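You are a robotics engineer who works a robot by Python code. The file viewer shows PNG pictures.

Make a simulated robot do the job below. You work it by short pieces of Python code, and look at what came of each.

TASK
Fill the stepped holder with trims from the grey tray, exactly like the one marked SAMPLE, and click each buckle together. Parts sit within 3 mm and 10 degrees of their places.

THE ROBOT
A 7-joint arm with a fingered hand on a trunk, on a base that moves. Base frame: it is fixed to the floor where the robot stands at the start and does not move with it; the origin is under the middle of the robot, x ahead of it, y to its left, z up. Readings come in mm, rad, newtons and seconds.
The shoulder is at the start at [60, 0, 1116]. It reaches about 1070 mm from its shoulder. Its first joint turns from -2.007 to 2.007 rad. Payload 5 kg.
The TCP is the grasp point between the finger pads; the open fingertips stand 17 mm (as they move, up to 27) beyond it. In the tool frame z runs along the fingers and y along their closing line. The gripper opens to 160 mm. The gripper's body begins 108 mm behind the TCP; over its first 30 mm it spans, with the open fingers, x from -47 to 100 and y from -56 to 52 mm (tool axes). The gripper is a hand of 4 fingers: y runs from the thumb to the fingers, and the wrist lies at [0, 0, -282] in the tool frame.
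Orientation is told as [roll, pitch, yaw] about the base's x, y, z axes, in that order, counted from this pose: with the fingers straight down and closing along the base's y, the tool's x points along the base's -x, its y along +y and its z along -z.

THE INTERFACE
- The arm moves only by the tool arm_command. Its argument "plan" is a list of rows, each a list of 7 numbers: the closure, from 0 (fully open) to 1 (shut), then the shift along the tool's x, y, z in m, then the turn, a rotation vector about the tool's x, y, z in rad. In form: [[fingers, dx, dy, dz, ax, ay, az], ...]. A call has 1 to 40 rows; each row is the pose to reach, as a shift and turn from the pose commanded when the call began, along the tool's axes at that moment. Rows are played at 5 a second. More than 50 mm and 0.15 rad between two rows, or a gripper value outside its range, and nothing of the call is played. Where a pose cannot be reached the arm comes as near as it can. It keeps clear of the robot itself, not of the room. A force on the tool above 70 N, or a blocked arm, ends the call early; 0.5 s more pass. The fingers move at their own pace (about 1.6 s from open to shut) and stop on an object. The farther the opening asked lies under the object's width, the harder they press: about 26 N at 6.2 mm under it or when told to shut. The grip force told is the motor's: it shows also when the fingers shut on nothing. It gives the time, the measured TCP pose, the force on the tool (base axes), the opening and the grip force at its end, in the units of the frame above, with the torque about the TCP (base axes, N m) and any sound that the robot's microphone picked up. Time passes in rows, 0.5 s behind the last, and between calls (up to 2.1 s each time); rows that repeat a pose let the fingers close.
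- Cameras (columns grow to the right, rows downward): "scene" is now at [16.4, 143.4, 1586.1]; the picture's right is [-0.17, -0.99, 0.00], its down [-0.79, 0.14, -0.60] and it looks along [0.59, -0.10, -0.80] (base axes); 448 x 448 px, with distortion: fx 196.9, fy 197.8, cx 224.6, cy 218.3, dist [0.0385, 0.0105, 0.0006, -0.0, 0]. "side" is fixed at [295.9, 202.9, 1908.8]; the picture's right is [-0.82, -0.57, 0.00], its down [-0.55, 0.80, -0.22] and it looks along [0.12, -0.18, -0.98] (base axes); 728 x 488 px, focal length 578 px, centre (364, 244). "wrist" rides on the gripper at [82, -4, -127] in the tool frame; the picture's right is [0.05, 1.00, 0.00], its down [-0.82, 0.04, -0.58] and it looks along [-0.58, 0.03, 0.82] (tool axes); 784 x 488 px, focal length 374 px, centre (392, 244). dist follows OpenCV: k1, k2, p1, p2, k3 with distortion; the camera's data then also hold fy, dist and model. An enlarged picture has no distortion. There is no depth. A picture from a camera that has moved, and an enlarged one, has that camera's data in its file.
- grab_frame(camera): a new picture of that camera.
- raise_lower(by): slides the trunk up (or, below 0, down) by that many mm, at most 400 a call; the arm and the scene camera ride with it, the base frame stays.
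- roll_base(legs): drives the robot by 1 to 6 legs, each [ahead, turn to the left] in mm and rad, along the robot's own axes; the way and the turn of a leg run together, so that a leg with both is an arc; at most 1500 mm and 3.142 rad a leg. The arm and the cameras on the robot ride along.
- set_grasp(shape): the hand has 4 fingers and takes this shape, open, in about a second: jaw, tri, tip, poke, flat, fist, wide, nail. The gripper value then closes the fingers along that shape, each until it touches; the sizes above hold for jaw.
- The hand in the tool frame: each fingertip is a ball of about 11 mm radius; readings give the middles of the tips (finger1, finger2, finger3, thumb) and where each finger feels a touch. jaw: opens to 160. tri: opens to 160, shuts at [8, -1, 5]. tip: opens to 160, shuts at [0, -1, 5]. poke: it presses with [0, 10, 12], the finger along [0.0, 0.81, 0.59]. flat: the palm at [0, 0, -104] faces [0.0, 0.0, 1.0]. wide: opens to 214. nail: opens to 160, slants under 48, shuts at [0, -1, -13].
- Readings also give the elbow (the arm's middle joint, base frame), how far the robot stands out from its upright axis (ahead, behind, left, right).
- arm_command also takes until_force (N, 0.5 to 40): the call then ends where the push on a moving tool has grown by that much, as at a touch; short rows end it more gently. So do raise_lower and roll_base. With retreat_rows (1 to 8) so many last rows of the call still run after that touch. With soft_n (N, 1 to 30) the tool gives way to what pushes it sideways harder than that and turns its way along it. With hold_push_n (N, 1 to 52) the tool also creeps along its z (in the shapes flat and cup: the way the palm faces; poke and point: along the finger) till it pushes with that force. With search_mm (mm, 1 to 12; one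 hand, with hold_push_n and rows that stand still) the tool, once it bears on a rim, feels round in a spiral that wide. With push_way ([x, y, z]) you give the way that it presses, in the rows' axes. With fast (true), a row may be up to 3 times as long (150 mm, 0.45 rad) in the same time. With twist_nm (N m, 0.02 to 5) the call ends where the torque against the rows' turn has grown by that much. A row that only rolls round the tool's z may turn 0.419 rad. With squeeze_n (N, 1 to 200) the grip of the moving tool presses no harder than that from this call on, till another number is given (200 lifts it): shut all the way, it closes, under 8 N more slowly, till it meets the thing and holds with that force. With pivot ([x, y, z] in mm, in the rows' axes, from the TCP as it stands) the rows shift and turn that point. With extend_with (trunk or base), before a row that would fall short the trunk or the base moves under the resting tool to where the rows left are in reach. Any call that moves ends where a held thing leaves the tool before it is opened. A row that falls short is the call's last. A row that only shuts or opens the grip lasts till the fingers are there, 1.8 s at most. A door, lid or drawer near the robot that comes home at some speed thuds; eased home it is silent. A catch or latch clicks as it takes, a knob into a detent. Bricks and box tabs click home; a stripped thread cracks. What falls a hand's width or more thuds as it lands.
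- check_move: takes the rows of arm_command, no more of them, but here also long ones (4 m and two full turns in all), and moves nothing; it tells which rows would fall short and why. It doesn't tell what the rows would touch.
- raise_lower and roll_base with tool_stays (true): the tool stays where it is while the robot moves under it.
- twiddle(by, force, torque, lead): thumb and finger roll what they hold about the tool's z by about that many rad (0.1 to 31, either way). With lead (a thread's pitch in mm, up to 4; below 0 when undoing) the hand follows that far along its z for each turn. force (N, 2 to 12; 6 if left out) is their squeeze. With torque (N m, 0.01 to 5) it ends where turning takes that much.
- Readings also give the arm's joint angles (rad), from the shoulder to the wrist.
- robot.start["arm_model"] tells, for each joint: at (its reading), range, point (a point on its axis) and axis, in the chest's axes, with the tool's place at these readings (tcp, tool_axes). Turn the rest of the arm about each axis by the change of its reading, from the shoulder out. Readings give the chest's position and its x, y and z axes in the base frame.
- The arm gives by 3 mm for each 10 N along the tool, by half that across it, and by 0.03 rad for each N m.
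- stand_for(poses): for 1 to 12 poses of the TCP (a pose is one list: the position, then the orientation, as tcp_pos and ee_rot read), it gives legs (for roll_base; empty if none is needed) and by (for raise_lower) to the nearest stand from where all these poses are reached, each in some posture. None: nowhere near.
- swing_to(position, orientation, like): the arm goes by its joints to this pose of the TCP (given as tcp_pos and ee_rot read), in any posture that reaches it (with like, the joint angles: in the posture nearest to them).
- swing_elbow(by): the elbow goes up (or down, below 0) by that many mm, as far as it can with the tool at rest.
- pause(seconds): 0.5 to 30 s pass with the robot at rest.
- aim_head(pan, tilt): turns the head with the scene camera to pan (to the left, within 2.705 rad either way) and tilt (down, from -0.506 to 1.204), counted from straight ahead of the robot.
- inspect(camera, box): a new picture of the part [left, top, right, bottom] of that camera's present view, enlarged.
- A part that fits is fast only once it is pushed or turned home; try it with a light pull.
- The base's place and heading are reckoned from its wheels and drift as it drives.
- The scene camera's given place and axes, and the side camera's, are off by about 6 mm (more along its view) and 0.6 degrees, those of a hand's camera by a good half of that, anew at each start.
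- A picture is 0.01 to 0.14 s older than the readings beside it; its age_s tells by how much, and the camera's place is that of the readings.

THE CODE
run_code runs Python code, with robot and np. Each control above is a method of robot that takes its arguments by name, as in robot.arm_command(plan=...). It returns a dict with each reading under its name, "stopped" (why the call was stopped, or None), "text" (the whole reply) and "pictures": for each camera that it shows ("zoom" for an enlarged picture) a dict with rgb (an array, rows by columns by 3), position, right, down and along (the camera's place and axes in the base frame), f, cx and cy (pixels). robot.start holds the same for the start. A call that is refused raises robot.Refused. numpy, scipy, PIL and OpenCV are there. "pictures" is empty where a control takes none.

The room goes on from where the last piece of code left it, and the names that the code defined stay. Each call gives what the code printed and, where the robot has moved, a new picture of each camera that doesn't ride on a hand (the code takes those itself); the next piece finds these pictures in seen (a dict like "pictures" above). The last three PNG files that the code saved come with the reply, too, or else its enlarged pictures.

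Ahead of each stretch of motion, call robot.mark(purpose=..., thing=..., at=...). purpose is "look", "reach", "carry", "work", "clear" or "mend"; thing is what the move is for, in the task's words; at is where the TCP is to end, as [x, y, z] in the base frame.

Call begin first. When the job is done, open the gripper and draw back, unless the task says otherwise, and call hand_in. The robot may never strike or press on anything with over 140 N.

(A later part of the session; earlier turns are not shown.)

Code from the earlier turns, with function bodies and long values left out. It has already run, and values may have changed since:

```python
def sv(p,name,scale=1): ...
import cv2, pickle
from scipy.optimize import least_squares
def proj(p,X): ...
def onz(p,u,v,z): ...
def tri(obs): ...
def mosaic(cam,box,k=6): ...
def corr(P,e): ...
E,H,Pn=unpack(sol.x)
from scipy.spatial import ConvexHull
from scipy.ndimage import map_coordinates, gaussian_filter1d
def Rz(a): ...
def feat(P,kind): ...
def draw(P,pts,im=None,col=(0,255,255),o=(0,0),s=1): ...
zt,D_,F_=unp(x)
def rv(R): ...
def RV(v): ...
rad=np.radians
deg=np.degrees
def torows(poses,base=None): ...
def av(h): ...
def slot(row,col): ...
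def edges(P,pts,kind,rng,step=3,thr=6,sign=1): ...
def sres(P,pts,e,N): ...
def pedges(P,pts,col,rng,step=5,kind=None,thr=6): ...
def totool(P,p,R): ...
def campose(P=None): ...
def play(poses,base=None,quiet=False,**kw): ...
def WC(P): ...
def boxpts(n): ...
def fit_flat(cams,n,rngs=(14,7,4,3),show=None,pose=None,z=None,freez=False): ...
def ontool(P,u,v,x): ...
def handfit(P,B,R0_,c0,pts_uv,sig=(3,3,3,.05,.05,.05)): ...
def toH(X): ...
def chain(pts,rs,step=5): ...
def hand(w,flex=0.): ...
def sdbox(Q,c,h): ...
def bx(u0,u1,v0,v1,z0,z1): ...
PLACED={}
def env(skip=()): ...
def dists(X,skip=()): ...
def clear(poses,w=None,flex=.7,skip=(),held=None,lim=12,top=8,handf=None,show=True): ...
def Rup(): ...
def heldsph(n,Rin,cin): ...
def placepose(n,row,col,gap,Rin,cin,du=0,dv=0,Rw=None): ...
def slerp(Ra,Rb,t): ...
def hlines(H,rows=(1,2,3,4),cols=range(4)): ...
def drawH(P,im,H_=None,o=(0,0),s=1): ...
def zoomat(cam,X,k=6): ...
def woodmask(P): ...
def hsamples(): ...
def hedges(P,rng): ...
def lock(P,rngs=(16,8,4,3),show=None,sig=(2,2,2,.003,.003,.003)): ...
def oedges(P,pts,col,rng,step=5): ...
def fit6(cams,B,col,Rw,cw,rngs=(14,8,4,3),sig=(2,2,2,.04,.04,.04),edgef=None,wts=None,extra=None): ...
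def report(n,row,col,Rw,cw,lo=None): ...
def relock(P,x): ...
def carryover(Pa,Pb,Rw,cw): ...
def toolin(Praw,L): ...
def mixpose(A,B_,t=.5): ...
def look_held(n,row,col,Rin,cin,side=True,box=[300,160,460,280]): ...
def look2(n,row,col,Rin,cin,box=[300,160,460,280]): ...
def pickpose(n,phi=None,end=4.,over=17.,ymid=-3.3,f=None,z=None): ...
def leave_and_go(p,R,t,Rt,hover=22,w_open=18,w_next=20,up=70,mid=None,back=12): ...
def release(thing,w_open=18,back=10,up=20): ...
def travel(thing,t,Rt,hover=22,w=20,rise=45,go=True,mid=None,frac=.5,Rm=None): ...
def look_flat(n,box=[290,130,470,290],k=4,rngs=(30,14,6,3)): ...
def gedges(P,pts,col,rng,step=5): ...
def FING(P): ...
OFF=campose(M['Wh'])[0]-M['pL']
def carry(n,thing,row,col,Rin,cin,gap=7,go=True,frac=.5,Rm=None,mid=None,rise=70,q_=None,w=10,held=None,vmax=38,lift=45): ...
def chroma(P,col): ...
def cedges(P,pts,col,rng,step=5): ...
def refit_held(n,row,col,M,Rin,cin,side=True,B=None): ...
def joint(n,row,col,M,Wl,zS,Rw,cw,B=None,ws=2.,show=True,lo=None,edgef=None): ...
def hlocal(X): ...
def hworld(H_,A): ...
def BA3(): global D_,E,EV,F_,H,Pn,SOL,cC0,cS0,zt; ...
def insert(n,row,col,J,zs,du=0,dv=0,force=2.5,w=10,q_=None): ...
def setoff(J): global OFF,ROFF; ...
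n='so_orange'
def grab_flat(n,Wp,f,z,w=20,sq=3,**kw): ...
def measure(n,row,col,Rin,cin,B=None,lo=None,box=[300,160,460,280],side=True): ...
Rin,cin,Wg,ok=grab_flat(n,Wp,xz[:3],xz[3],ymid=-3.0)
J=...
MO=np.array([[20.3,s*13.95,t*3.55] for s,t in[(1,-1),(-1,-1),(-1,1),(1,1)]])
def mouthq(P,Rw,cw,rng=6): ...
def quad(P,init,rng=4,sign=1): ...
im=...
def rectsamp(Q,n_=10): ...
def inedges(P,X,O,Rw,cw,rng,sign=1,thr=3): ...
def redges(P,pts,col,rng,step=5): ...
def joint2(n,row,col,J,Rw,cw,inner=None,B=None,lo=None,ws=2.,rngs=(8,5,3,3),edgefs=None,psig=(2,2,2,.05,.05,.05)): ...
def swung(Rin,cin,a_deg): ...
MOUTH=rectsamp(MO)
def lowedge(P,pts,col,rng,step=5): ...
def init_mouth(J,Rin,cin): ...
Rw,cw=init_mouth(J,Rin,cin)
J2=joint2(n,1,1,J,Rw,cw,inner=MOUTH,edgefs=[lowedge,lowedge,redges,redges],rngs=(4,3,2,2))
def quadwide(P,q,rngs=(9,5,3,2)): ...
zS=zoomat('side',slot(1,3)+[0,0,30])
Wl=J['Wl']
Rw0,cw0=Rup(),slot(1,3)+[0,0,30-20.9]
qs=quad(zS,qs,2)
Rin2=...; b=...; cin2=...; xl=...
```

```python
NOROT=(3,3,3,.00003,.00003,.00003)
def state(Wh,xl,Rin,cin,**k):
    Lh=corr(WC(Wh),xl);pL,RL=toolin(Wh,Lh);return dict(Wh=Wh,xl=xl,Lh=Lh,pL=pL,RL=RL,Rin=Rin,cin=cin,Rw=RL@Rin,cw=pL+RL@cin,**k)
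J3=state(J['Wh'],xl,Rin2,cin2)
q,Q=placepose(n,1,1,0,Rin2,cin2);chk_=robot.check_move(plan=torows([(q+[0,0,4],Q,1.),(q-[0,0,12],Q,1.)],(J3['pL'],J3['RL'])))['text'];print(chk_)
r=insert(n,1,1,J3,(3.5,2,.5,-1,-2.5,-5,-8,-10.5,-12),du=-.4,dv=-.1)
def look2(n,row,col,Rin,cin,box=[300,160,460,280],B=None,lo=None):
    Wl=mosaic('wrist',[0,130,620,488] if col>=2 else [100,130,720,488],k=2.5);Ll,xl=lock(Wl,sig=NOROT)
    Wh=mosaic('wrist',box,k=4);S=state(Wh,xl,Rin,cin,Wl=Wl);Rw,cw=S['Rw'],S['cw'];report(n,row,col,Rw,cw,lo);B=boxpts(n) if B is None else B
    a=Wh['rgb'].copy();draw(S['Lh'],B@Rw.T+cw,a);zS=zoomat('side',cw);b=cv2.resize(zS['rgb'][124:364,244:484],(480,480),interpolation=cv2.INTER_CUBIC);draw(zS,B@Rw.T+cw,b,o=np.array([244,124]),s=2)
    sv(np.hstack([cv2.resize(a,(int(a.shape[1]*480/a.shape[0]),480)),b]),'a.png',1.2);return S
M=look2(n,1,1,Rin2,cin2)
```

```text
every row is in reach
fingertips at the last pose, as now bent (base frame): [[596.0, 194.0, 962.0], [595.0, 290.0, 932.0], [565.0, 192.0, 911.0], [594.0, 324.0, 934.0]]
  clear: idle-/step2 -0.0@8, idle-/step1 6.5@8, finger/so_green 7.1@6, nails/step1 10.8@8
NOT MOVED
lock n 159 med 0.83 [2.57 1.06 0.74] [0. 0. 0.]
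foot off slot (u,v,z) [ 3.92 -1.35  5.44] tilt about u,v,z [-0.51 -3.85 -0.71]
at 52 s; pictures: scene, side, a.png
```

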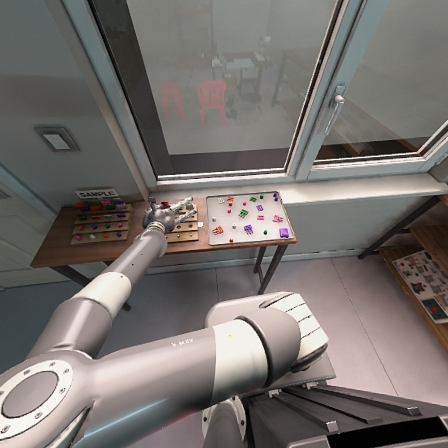

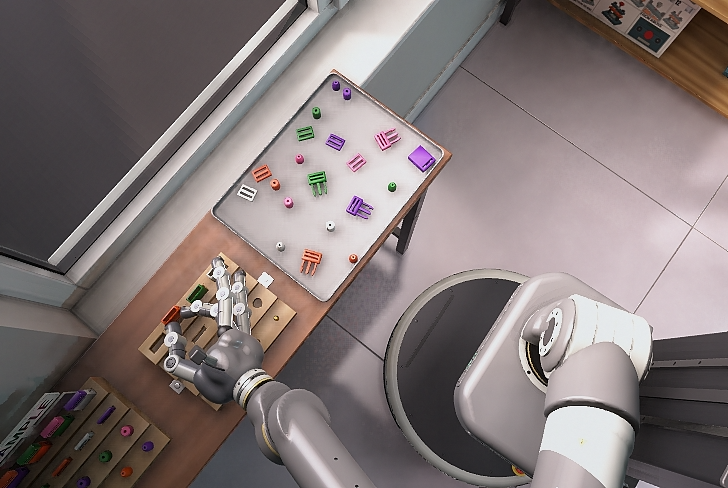

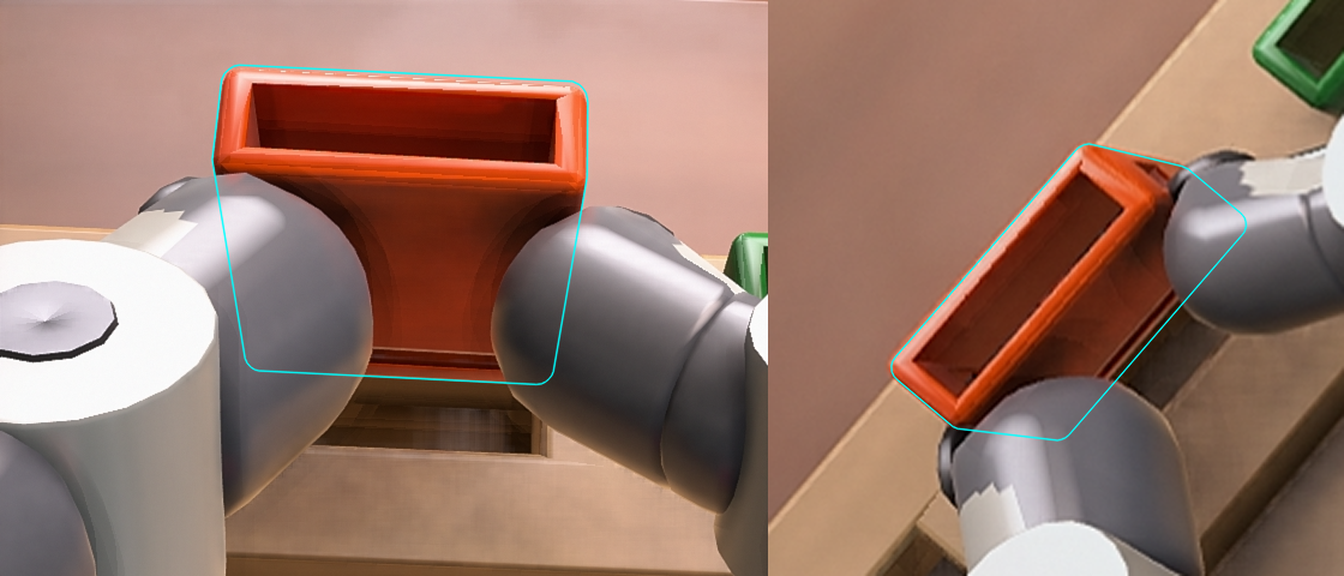

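```python
r=insert(n,1,1,J3,(3.5,2,.5,-1,-2.5,-5,-7,-8.2),du=-.4,dv=-.1)
M=look2(n,1,1,Rin2,cin2)
```

```text
clear: idle-/step2 3.8@7, idle-/step1 7.0@7, finger/so_green 7.1@6
time_s: 54.3 | tcp_pos: [589.2, 305.7, 937.6] | ee_rot: [-0.026, 1.064, 3.075] | wrist_force: [1.0, -0.8, -0.2] | ft_torque: [-0.02, -0.01, 0.03] | width: 10.9 | grip_force: 3.3 | fingertips: [[30.1, 110.2, -4.2], [-0.2, 15.0, 6.0], [-29.9, 115.1, -5.8], [-0.1, -18.9, 3.5]] | touch: [-, [2.1, 13.2, 18.5], -, [3.0, -20.5, 19.1]] | joint angles: [-1.766, 0.988, -1.1, 2.196, 0.703, -0.241, 2.201] | joints allow a turn about the tool's z of: [1.396, -2.269]
   rows 8 miss [ 0.89  2.91 -0.37] [-0.09  0.14  0.23] stopped None
lock n 190 med 0.94 [ 1.96  0.71 -0.02] [0. 0. 0.]
foot off slot (u,v,z) [ 0.14 -0.18 -7.79] tilt about u,v,z [0.01 0.22 0.18]
at 54 s; pictures: scene, side, a.png
```

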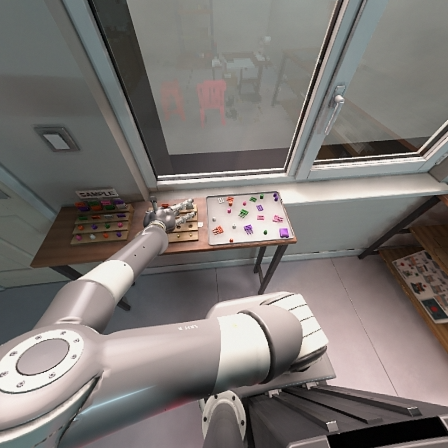

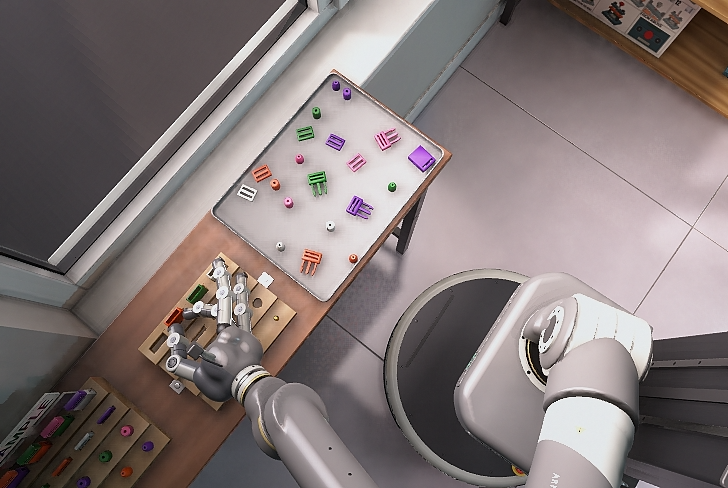

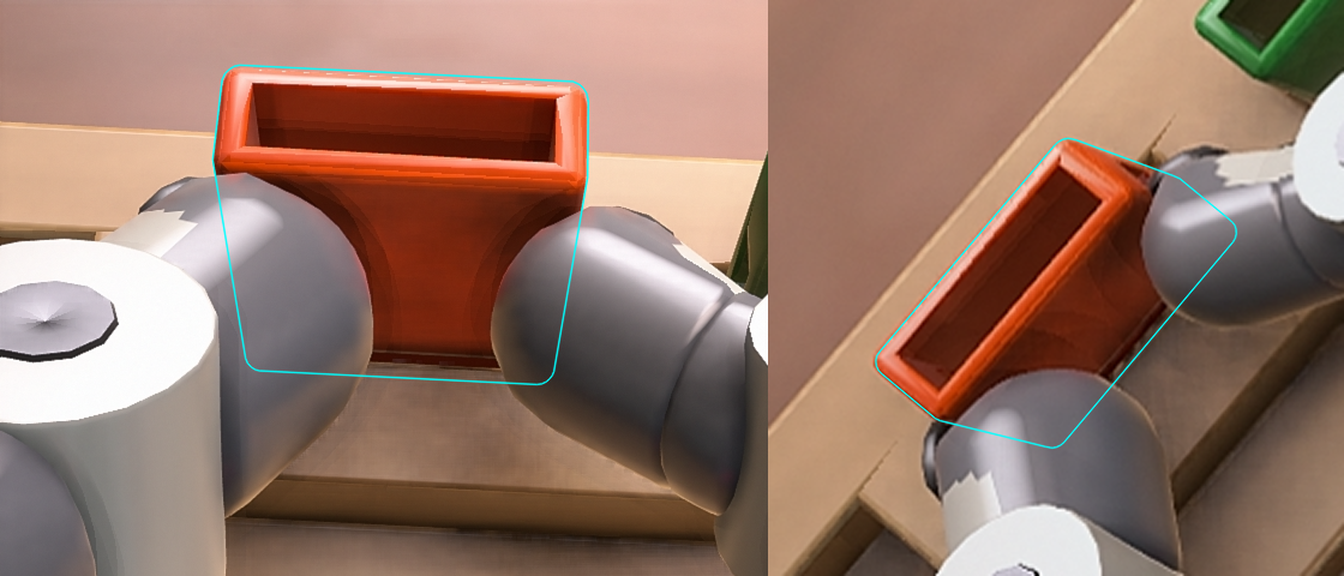

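```python
setoff(M);PLACED['so_orange']=(1,1)
release('orange buckle socket')
def nominal_hold(n,phi,**kw):
    t,Rt=pickpose(n,phi=phi,**kw);d=D_[n[:2]];return t,Rt,Rt.T@Rz(F_[n][2]),(np.r_[F_[n][:2],zt+d[2]]-t)@Rt
def dry(n,row,col,phi,depth=8,frac=.5,**kw):
    p,R=campose();t,Rt,Ri,ci=nominal_hold(n,phi,**kw);q,Q=placepose(n,row,col,-depth,Ri,ci)
    m=(p+t)/2+[-10,0,0];m[2]=max(p[2],t[2]+60)+32;m2=(t+q)/2+[-15,0,0];m2[2]=q[2]+55
    ps=[(p+[0,0,18],R,.9),(m,slerp(R,Rt,.5),.9),(t+[0,0,57],Rt,.9),(t,Rt,.9),(t+[0,0,45],Rt,.9),(m2,slerp(Rt,Q,frac),.9),(q+[0,0,44],Q,.9),(q,Q,.9)]
    print(n,round(deg(phi)),robot.check_move(plan=torows(ps,(p,R)))['text'].split('fingertips at')[0].strip())
    clear([(t,Rt,1)],w=20,flex=1,skip=(n,),top=4);clear([(q,Q,1)],w=10,flex=1,skip=(n,),top=4)
n='so_purple'
for ph in (15,25,35,42): dry(n,1,0,rad(ph),over=17 if ph<30 else 16.3,end=4 if ph<30 else 1.5)
```

```text
OFF [0.68 1.97 0.24] [-0.  0.  0.]
   rows 4 miss [-0.51  0.72  0.79] [-0.1   0.09  0.22] stopped None
so_purple 15 every row is in reach
  clear: finger/rim_r 6.3@0, nails/trayfloor 8.6@0, nails/rim_r 10.2@0
  clear: idle-/step2 1.0@0, idle-/step1 2.2@0, finger/so_orange 8.2@0
so_purple 25 every row is in reach
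  clear: finger/rim_r 6.6@0, nails/trayfloor 8.6@0, nails/rim_r 10.6@0
  clear: idle-/step2 3.4@0, idle-/step1 7.2@0, finger/so_orange 8.4@0
so_purple 35 every row is in reach
  clear: finger/rim_r 6.3@0, nails/trayfloor 8.4@0, nails/rim_r 10.7@0
  clear: finger/so_orange 8.3@0, idle-/step2 9.1@0
so_purple 42 every row is in reach
  clear: finger/rim_r 6.7@0, nails/trayfloor 9.2@0, nails/rim_r 11.0@0
  clear: finger/so_orange 8.4@0, idle-/step2 11.8@0
at 56 s; pictures: scene, side
```

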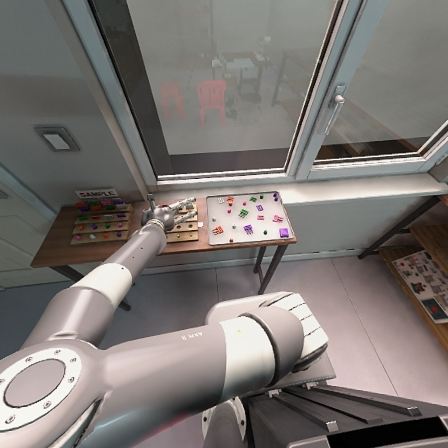

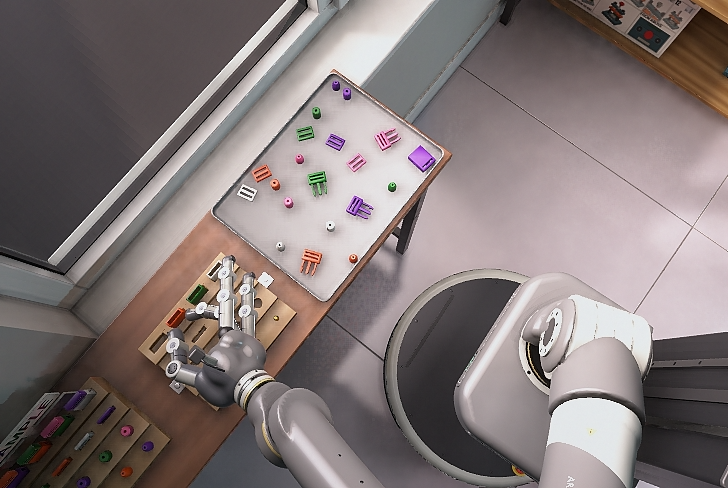

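```python
KW=dict(phi=rad(30),over=17.,end=3.5,ymid=-3.2)
t,Rt=pickpose(n,**KW)
r=travel('purple buckle socket',t,Rt)
if r: Wp,x,xz=look_flat(n)
```

```text
clear: > 12
   15 every row is in reach
time_s: 59.6 | tcp_pos: [452.3, -192.3, 917.0] | ee_rot: [-0.002, -0.523, 2.953] | wrist_force: [-0.8, 0.5, -0.5] | ft_torque: [-0.07, 0.01, -0.01] | width: 20.1 | grip_force: 0.0 | fingertips: [[29.9, 123.3, -13.4], [0.2, 19.7, 5.3], [-29.4, 123.5, -13.3], [0.4, -23.5, 3.8]] | joint angles: [-0.281, 0.892, -0.967, 1.698, -0.038, 1.702, 0.38] | joints allow a turn about the tool's z of: [3.84, -4.014]
   rows 15 miss [3.05 1.9  1.51] [ 0.09 -0.05 -0.1 ] stopped None
so_purple pose [ 428.253 -186.763] -10.8 z 864.55 n 207 med 0.27
so_purple pose [ 428.615 -186.836] -10.83 z 864.85 n 208 med 0.24
  moved from map [-4.5   1.04] -0.04
at 60 s; pictures: scene, side, a.png
```

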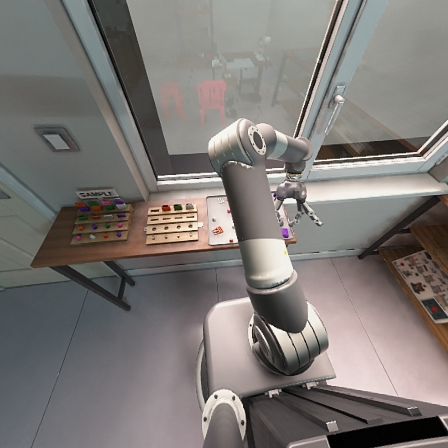

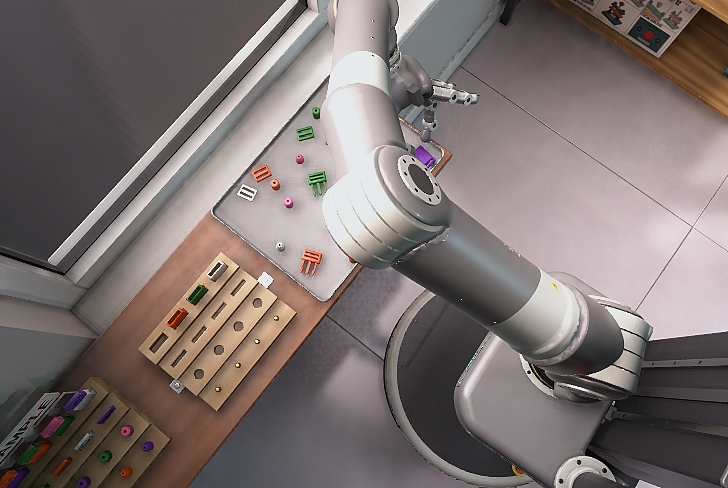

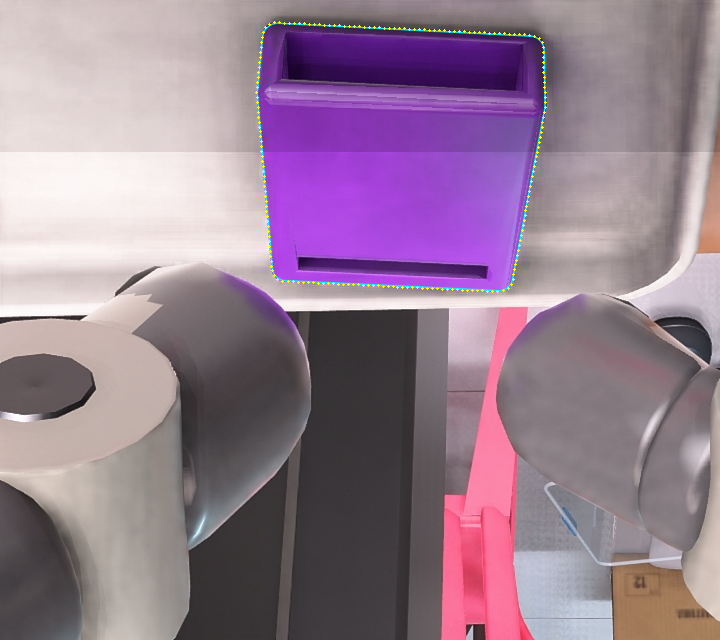

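```python
def measure_so(n,row,col,Rin,cin):
    Wl=mosaic('wrist',[0,130,620,488] if col>=2 else [100,130,720,488],k=2.5);Ll,xl=lock(Wl,sig=NOROT)
    Wh=mosaic('wrist',[300,160,460,280],k=6);S=state(Wh,xl,Rin,cin,colr=n[3:]);print('as carried:',end=' ');report(n,row,col,S['Rw'],S['cw'])
    Rw,cw=init_mouth(S,Rin,cin);S=state(Wh,xl,S['RL'].T@Rw,(cw-S['pL'])@S['RL'],Wl=Wl);report(n,row,col,Rw,cw)
    zS=zoomat('side',cw);q0=proj(zS,MO@Rw.T+cw);q1,b=quadwide(zS,q0);zz=(MO@Rw.T+cw)[:,2].mean()
    S['side']=(toH(onz(zS,*q1.mean(0),zz))-toH(onz(zS,*q0.mean(0),zz)))[0];print('   side says top is off by',S['side'].round(2))
    B=boxpts(n);a=Wh['rgb'].copy();draw(S['Lh'],B@Rw.T+cw,a);draw(S['Lh'],MO@Rw.T+cw,a);b=cv2.resize(zS['rgb'][124:364,244:484],(720,720),interpolation=cv2.INTER_CUBIC);draw(zS,B@Rw.T+cw,b,o=np.array([244,124]),s=3)
    sv(np.hstack([a[:,160:820],b]),'a.png');return S
Rin,cin,Wg,ok=grab_flat(n,Wp,xz[:3],xz[3],**KW)
if ok:
    r=carry(n,'purple buckle socket',1,0,Rin,cin,gap=8,rise=85)
    if r: J=measure_so(n,1,0,Rin,cin)
```

```text
time_s: 61.7 | tcp_pos: [447.0, -194.4, 891.6] | ee_rot: [-0.002, -0.523, 2.953] | wrist_force: [-0.1, -0.1, 1.5] | mean force: [0.06, -0.14, 0.89] | ft_torque: [0.05, 0.01, -0.01] | width: 9.5 | grip_force: 2.9 | fingertips: [[29.9, 121.2, -12.2], [-0.7, 17.6, 7.7], [-30.3, 120.1, -12.3], [0.3, -16.2, 4.4]] | touch: [-, [6.0, 14.9, 17.9], -, [2.1, -18.4, 17.0]] | joint angles: [-0.271, 0.925, -0.949, 1.717, 0.01, 1.648, 0.391] | joints allow a turn about the tool's z of: [3.84, -4.189]
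   rows 7 miss [ 1.9  -1.15 -2.19] [ 0.09 -0.05 -0.04] stopped None
  off target [ 0.29 -1.89 -2.6 ]
fit6 n [103] med 0.25 shift [ 3.29 -0.59 -0.2 ] [ 0.03 -0.06 -1.58]
  in hand [-2.27 -4.44 25.02] tilt [ 0.03 -0.06 -1.58]
  held
  clear: held/so_orange 10.3@13
   19 every row is in reach
time_s: 66.0 | tcp_pos: [594.5, 356.5, 949.2] | ee_rot: [0.045, 1.041, 3.123] | wrist_force: [0.2, 0.0, 0.4] | ft_torque: [-0.02, 0.01, -0.01] | width: 9.2 | grip_force: 3.5 | fingertips: [[29.5, 111.5, -4.3], [-0.3, 15.8, 7.3], [-30.2, 110.9, -3.3], [0.3, -18.2, 4.4]] | touch: [-, [2.7, 13.6, 17.8], -, [-0.2, -20.0, 19.3]] | joint angles: [-1.845, 1.129, -1.211, 2.04, 0.585, 0.045, 2.248] | joints allow a turn about the tool's z of: [1.222, -6.283]
   rows 19 miss [ 0.29 -0.4  -1.89] [0.28 0.46 0.09] stopped None
lock n 150 med 0.37 [2.11 1.92 0.14] [ 0. -0. -0.]
as carried: foot off slot (u,v,z) [-1.08 -1.25  5.36] tilt about u,v,z [ 0.17  0.38 -0.11]
mouth fit [[322.7, 77.6], [717.5, 96.6], [715.6, 199.6], [305.6, 177.1]] [-1.7  8.6 -0.5 16.8  0.2 -1.   6.4 -5.9] 34 [ 0.93  0.69 -2.  ] [-0.73  0.33  0.5 ]
foot off slot (u,v,z) [-2.45 -2.18  7.14] tilt about u,v,z [-0.33  0.71 -0.84]
   side says top is off by [ 3.12 -0.6   0.  ]
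at 66 s; pictures: scene, side, fit.png, a.png
```

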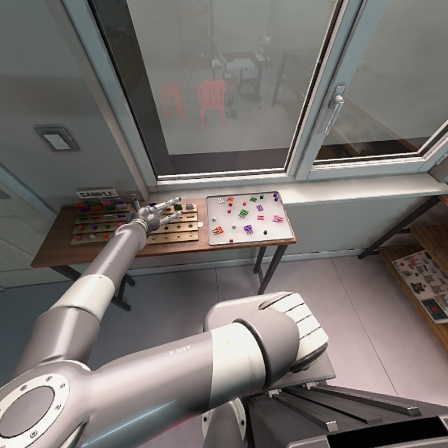

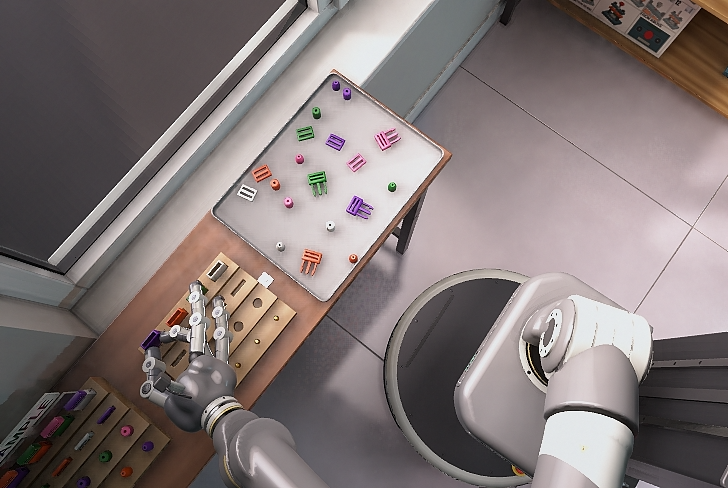

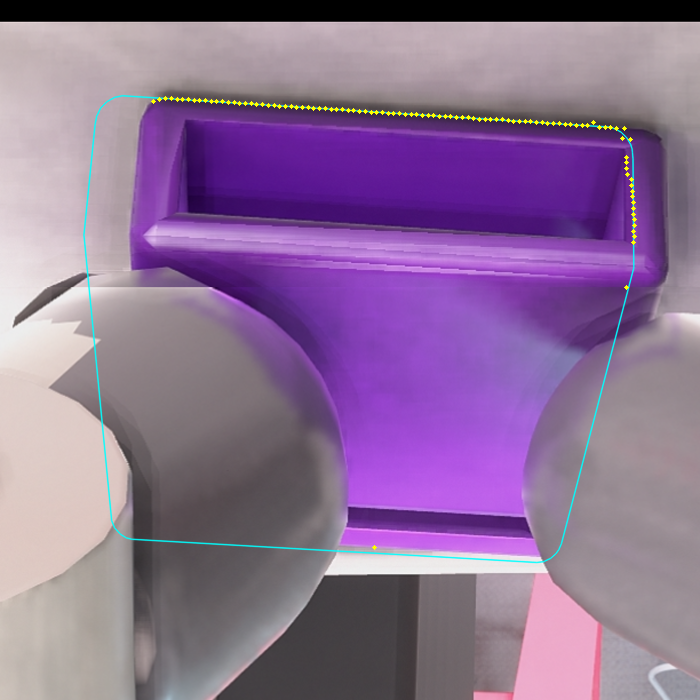

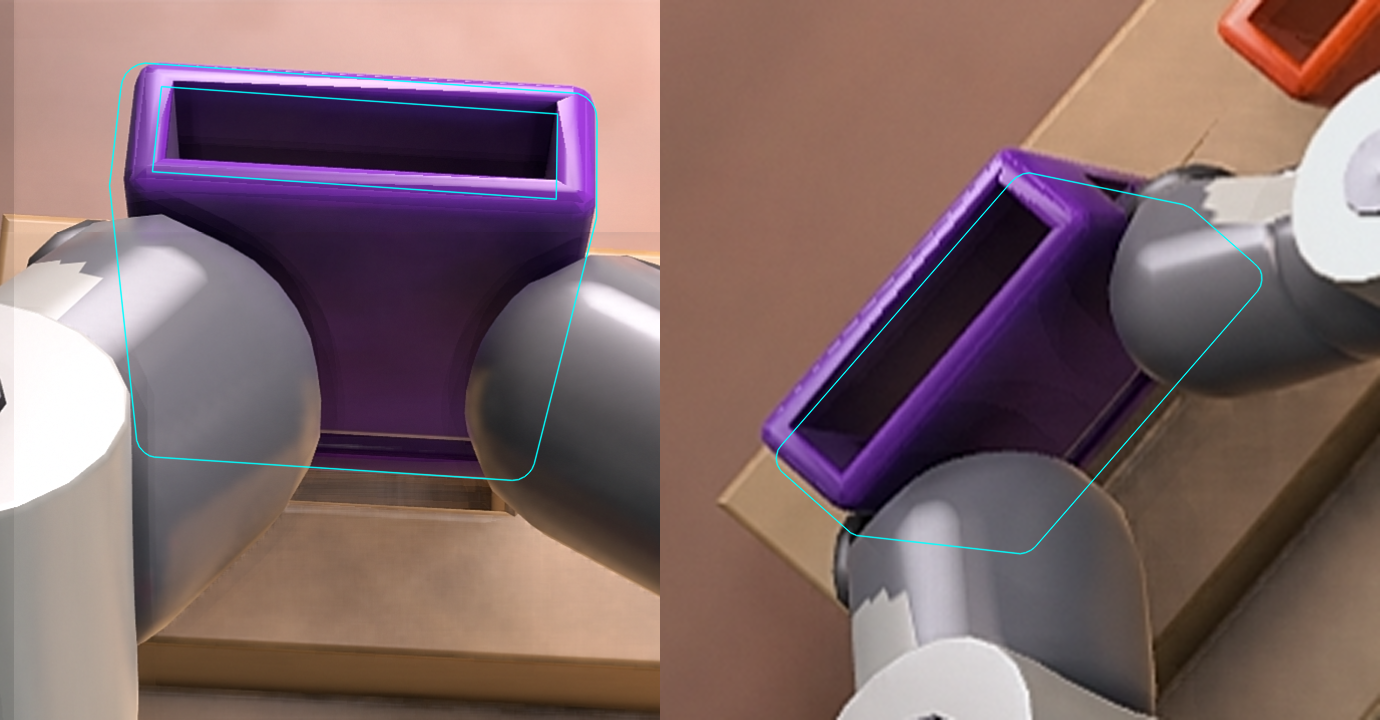

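```python
def coarse(P,B,col,Rw,cw,rng=60):
    """slide the outline across the picture to where it best covers the part's colour"""
    v=chroma(P,col);thr={'green':.06,'purple':.14,'pink':.12,'orange':.3,'white':-.03}[col]
    m=np.where(v>thr,1.,-1.).astype(np.float32)
    if P.get('cam')=='wrist': m[cv2.dilate(FING(P).astype(np.uint8),np.ones((9,9)))>0]=0
    uv=proj(P,B@Rw.T+cw);lo=np.floor(uv.min(0)).astype(int)-14;hi=np.ceil(uv.max(0)).astype(int)+14
    T=np.zeros((hi-lo)[::-1],np.uint8);cv2.fillConvexPoly(T,np.round(uv[ConvexHull(uv).vertices]-lo).astype(np.int32),1)
    K=(2.*T-cv2.dilate(T,np.ones((25,25)))).astype(np.float32)*(1-cv2.erode(T,np.ones((31,31)),borderValue=0))
    pad=400;mp=np.pad(m,pad);roi=mp[lo[1]+pad-rng:hi[1]+pad+rng,lo[0]+pad-rng:hi[0]+pad+rng]
    sc=cv2.matchTemplate(roi,K.astype(np.float32),cv2.TM_CCORR);j,i=np.unravel_index(sc.argmax(),sc.shape);d=np.array([i-rng,j-rng])
    dep=(cw-P['position'])@P['along'];return cw+(P['right']*d[0]+P['down']*d[1])*dep/P['f'],d
def inhand(Wg,n,Rw,cw,sig,B=None,edgef=None):
    B=boxpts(n) if B is None else B;col=n.split('_')[1];chroma(Wg,col);FING(Wg);P=WC(Wg)
    cw,d=coarse(P,B,col,Rw,cw);print('  coarse',d)
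    Rw,cw=fit6([P],B,col,Rw,cw,edgef=edgef or cedges,sig=sig,rngs=(16,10,5,4));p2,R2=campose(Wg);return R2.T@Rw,(cw-p2)@R2
Wh=J['Wh'];p3,R3=campose(Wh);_,_,Ri0,ci0=nominal_hold(n,**KW)
Rin,cin=inhand(Wh,n,R3@Ri0,p3+R3@ci0,(2,2,2,.02,.06,.04));print(cin,ci0,deg(rv(Ri0.T@Rin)))
def measure_side(n,row,col,S):
    Rw,cw=S['Rw'],S['cw'];report(n,row,col,Rw,cw)
    zS=zoomat('side',cw);q0=proj(zS,MO@Rw.T+cw);q1,b=quadwide(zS,q0,(14,));zz=(MO@Rw.T+cw)[:,2].mean()
    S['side']=(toH(onz(zS,*q1.mean(0),zz))-toH(onz(zS,*q0.mean(0),zz)))[0];print('   side says top is off by',S['side'].round(2))
    B=boxpts(n);a=S['Wh']['rgb'].copy();draw(S['Lh'],B@Rw.T+cw,a);draw(S['Lh'],MO@Rw.T+cw,a);b=cv2.resize(zS['rgb'][124:364,244:484],(720,720),interpolation=cv2.INTER_CUBIC);draw(zS,B@Rw.T+cw,b,o=np.array([244,124]),s=3)
    sv(np.hstack([a[:,160:820],b]),'a.png');return S
J=measure_side(n,1,0,state(Wh,J['xl'],Rin,cin,Wl=J['Wl']))
```

```text
coarse [ 4 14]
fit6 n [182] med 0.23 shift [0.97 0.07 0.06] [-0.68  2.95  0.02]
[-3.678 -2.906 27.408] [-3.584 -3.2   28.593] [-0.684  2.948  0.018]
foot off slot (u,v,z) [-0.74 -3.4   3.02] tilt about u,v,z [-1.41  3.17 -0.67]
   side says top is off by [1.05 0.65 0.  ]
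at 66 s; pictures: fit.png, a.png
```

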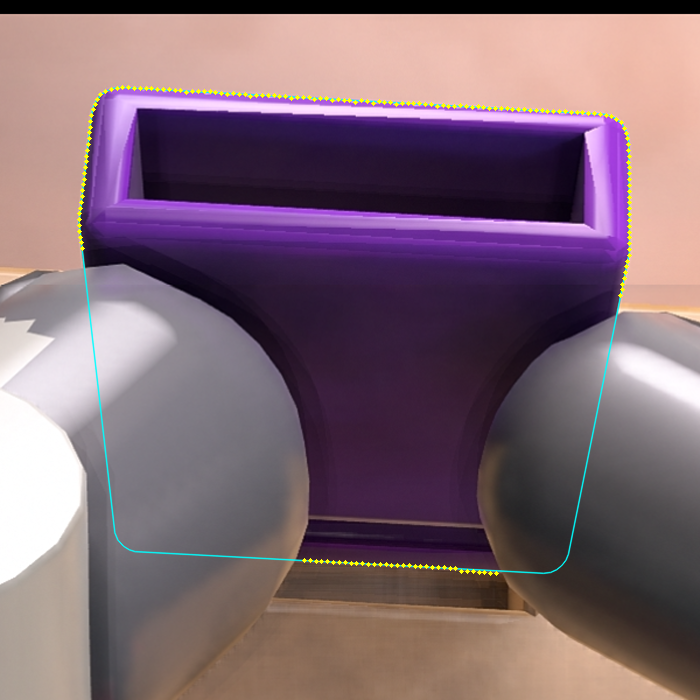

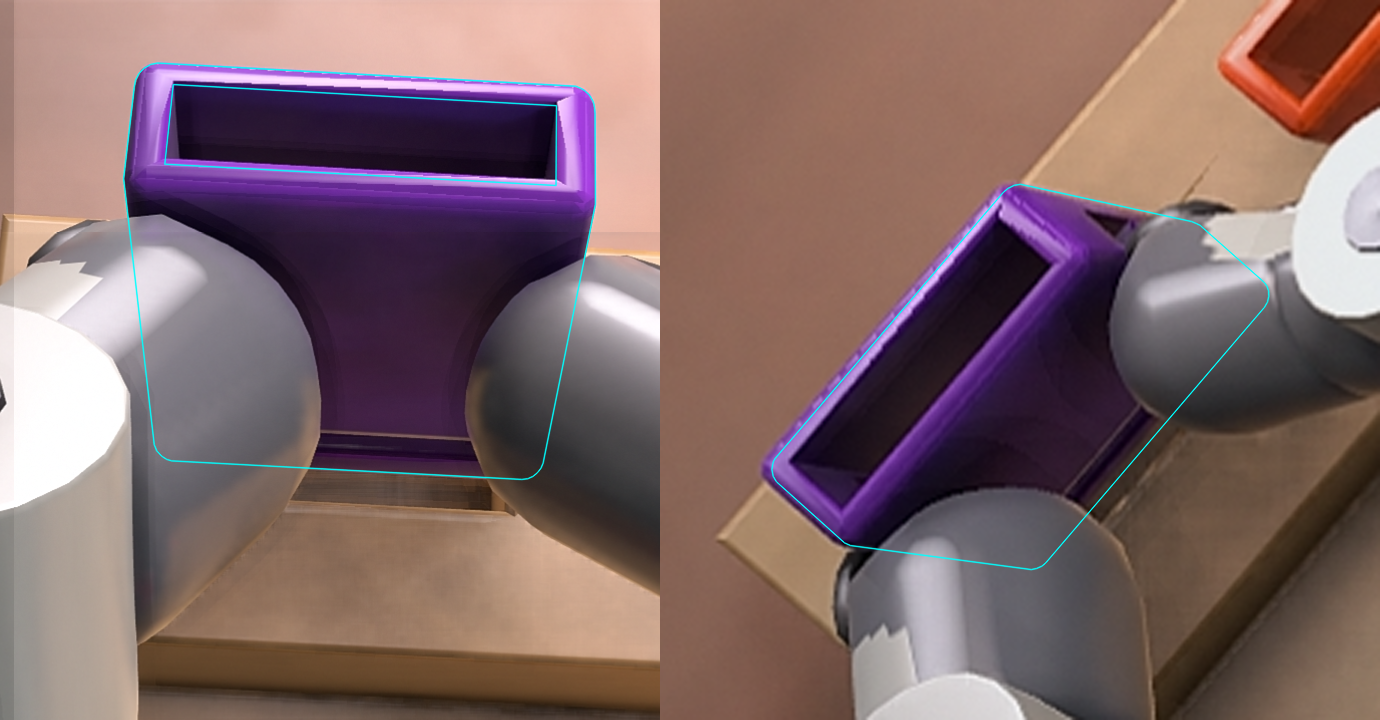

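```python
def insert(n,row,col,J,zs,du=0,dv=0,force=2.5,w=10,q_=None,flex=1,minc=.5):
    pL,RL=J['pL'],J['RL'];q,Q=q_ or placepose(n,row,col,0,J['Rin'],J['cin'],du=du,dv=dv)
    g0=float(toH(J['cw']-J['Rw'][:,0]*J.get('lo',D_[n[:2]][0] if n[:2] in D_ else 0))[0,2]-H['z%d'%row]) if q_ is None else (pL-q)[2]
    ps=[(q+[0,0,z],Q,1.) for z in zs];print('   gap now',round(g0,1))
    o=clear(ps,w=w,flex=flex,skip=(n,));c=robot.check_move(plan=torows(ps,(pL,RL)))['text'].split('fingertips at')[0].strip()
    if (o and o[0][1][0]<minc) or not c.startswith('every'): print('NOT MOVED',c);return None
    return play(ps,(pL,RL),until_force=force)
r=insert(n,1,0,J,(3.5,3.3,2,.5,-1,-2.5,-5,-7,-8),du=-.7,dv=-.4)
M=look2(n,1,0,Rin,cin)
```

```text
gap now 3.0
  clear: idle-/step2 2.9@8, idle-/step1 7.1@8, finger/so_orange 8.5@6
time_s: 68.5 | tcp_pos: [593.0, 359.9, 936.9] | ee_rot: [0.009, 1.099, 3.1] | wrist_force: [-0.5, -1.3, 0.7] | ft_torque: [0.01, -0.01, 0.0] | width: 9.2 | grip_force: 3.4 | fingertips: [[29.5, 111.5, -4.3], [-0.3, 15.8, 7.3], [-30.2, 110.9, -3.3], [-0.1, -16.9, 3.6]] | touch: [-, [4.0, 13.8, 18.9], -, [3.8, -19.7, 19.4]] | joint angles: [-1.861, 1.201, -1.196, 2.053, 0.651, -0.028, 2.306] | joints allow a turn about the tool's z of: [1.571, -0.873]
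   rows 9 miss [2.28 4.27 0.85] [-0.24 -0.01  0.01] stopped None
lock n 128 med 0.44 [2.04 1.01 0.92] [ 0. -0. -0.]
foot off slot (u,v,z) [ 0.64  0.8  -7.93] tilt about u,v,z [-0.28 -0.06 -0.22]
at 68 s; pictures: scene, side, a.png
```

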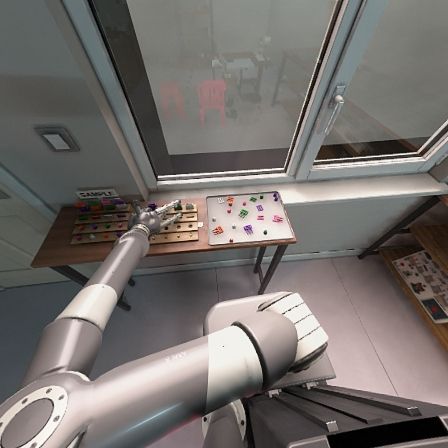

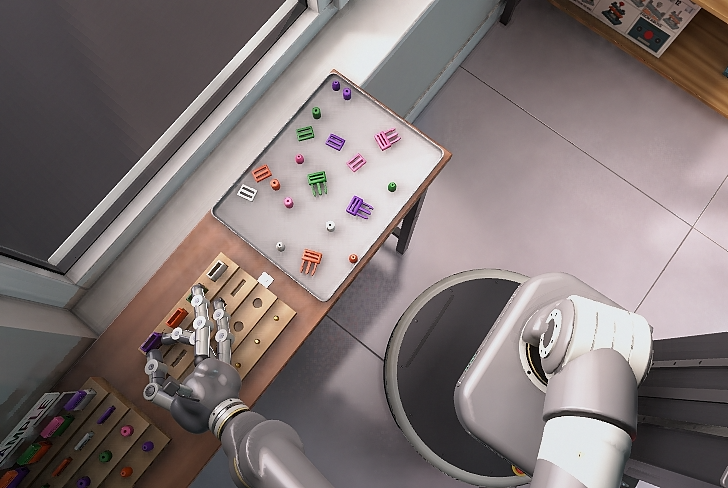

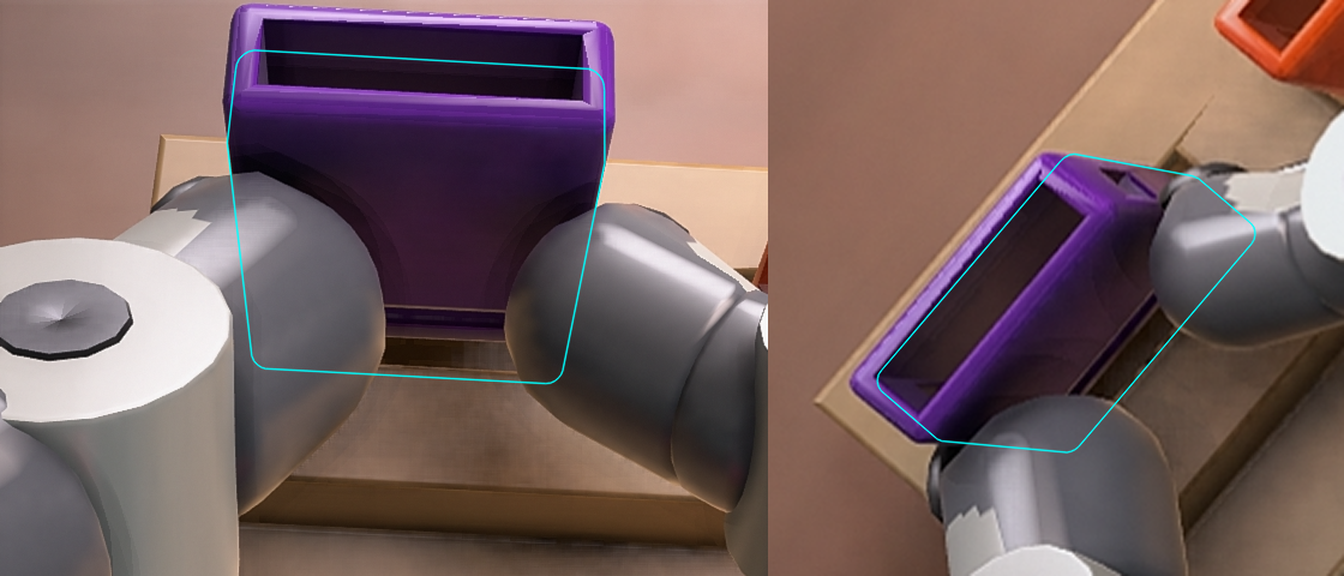

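```python
Wh=mosaic('wrist',[300,140,460,280],k=6);p3,R3=campose(Wh)
Rin,cin=inhand(Wh,n,R3@Rin,p3+R3@cin+[0,0,8],(2,2,2,.03,.06,.04));print(cin)
J=measure_side(n,1,0,state(Wh,M['xl'],Rin,cin,Wl=M['Wl']))
zS=zoomat('side',J['cw']);im=cv2.resize(zS['rgb'][154:354,264:504],None,fx=4.5,fy=4.5,interpolation=cv2.INTER_CUBIC);im2=im.copy();drawH(zS,im,o=np.array([264,154]),s=4.5);sv(im,'b.png')
```

```text
coarse [ 0 14]
fit6 n [198] med 0.24 shift [-0.58  0.05 -1.16] [ 0.45 -1.9  -0.13]
[ 2.587 -2.855 24.453]
foot off slot (u,v,z) [ 1.54  0.83 -0.99] tilt about u,v,z [-0.15 -1.96  0.24]
   side says top is off by [0.86 0.67 0.  ]
Traceback (most recent call last):
  File "code68", line 4, in <module>
    J=measure_side(n,1,0,state(Wh,M['xl'],Rin,cin,Wl=M['Wl']))
  File "code66", line 24, in measure_side
    sv(np.hstack([a[:,160:820],b]),'a.png');return S
       ~~~~~~~~~^^^^^^^^^^^^^^^^^^
ValueError: all the input array dimensions except for the concatenation axis must match exactly, but along dimension 0, the array at index 0 has size 840 and the array at index 1 has size 720
at 68 s; pictures: fit.png
```

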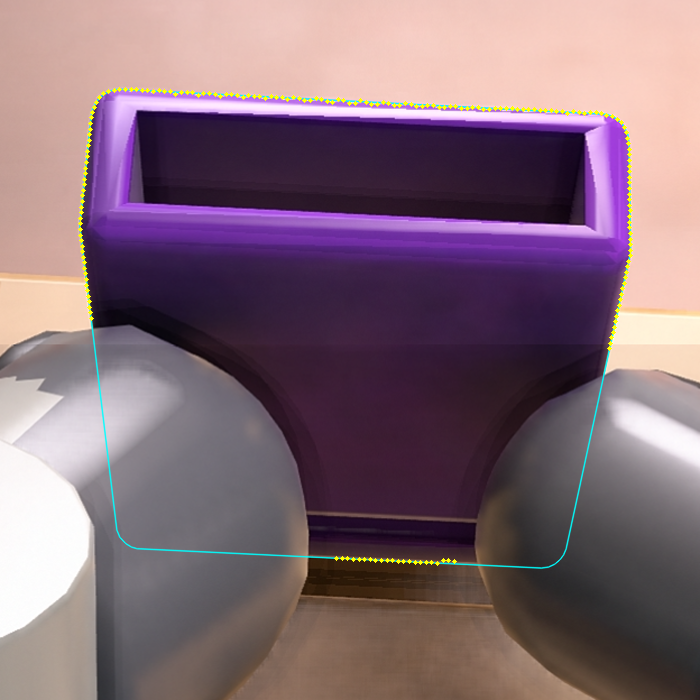

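```python
def measure_side(n,row,col,S):
    Rw,cw=S['Rw'],S['cw'];report(n,row,col,Rw,cw)
    zS=zoomat('side',cw);q0=proj(zS,MO@Rw.T+cw);q1,b=quadwide(zS,q0,(14,));zz=(MO@Rw.T+cw)[:,2].mean()
    S['side']=(toH(onz(zS,*q1.mean(0),zz))-toH(onz(zS,*q0.mean(0),zz)))[0];print('   side says top is off by',S['side'].round(2))
    B=boxpts(n);a=S['Wh']['rgb'].copy();draw(S['Lh'],B@Rw.T+cw,a);drawH(S['Lh'],a);b=cv2.resize(zS['rgb'][124:364,244:484],(720,720),interpolation=cv2.INTER_CUBIC);draw(zS,B@Rw.T+cw,b,o=np.array([244,124]),s=3)
    sv(np.hstack([a[:720,160:820],b]),'a.png');return S
J=state(Wh,M['xl'],Rin,cin,Wl=M['Wl'])
q,Q=placepose(n,1,0,1.2,Rin,cin,du=-.8,dv=-.5);pL,RL=J['pL'],J['RL']
robot.mark(purpose='mend',thing='purple buckle socket',at=list(map(float,q+OFF-[0,0,5])))
clear([(q-[0,0,5.2],Q,1.)],w=10,flex=1,skip=(n,))
r=play([(pL+[0,0,2.5],RL,1.),(q+[0,0,.8],Q,1.),(q,Q,1.)],(pL,RL))
def remeasure(n,row,col,Rin,cin,box=[300,140,460,280],sig=(1,1,1,.02,.04,.02)):
    Wl=mosaic('wrist',[0,130,620,488] if col>=2 else [100,130,720,488],k=2.5);Ll,xl=lock(Wl,sig=NOROT)
    Wh=mosaic('wrist',box,k=6);p3,R3=campose(Wh);Rin,cin=inhand(Wh,n,R3@Rin,p3+R3@cin,sig)
    return measure_side(n,row,col,state(Wh,xl,Rin,cin,Wl=Wl))
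J=remeasure(n,1,0,Rin,cin)
```

```text
clear: idle-/step2 1.5@0, idle-/step1 8.6@0, finger/so_orange 8.7@0, nails/step1 10.7@0, thumb/step1 11.7@0
time_s: 69.4 | tcp_pos: [591.6, 360.1, 939.5] | ee_rot: [0.004, 1.068, 3.095] | wrist_force: [0.0, -0.3, -0.5] | ft_torque: [0.01, -0.04, -0.01] | width: 9.2 | grip_force: 3.3 | fingertips: [[29.5, 111.5, -4.3], [-0.3, 15.8, 7.3], [-30.2, 110.9, -3.3], [-0.1, -16.9, 3.6]] | touch: [-, [4.5, 14.7, 19.0], -, [3.8, -19.8, 19.1]] | joint angles: [-1.85, 1.154, -1.19, 2.053, 0.628, -0.01, 2.279] | joints allow a turn about the tool's z of: [1.571, -4.014]
   rows 3 miss [0.91 4.32 0.41] [-0.   -0.14  0.43] stopped None
lock n 138 med 0.4 [2.97 0.36 1.  ] [ 0. -0. -0.]
  coarse [-1  0]
fit6 n [199] med 0.24 shift [-0.02  0.   -0.08] [ 0.   -0.23 -0.02]
foot off slot (u,v,z) [-1.06  0.77  1.08] tilt about u,v,z [ 0.02 -0.34  0.3 ]
   side says top is off by [0.96 0.75 0.  ]
at 69 s; pictures: scene, side, fit.png, a.png
```

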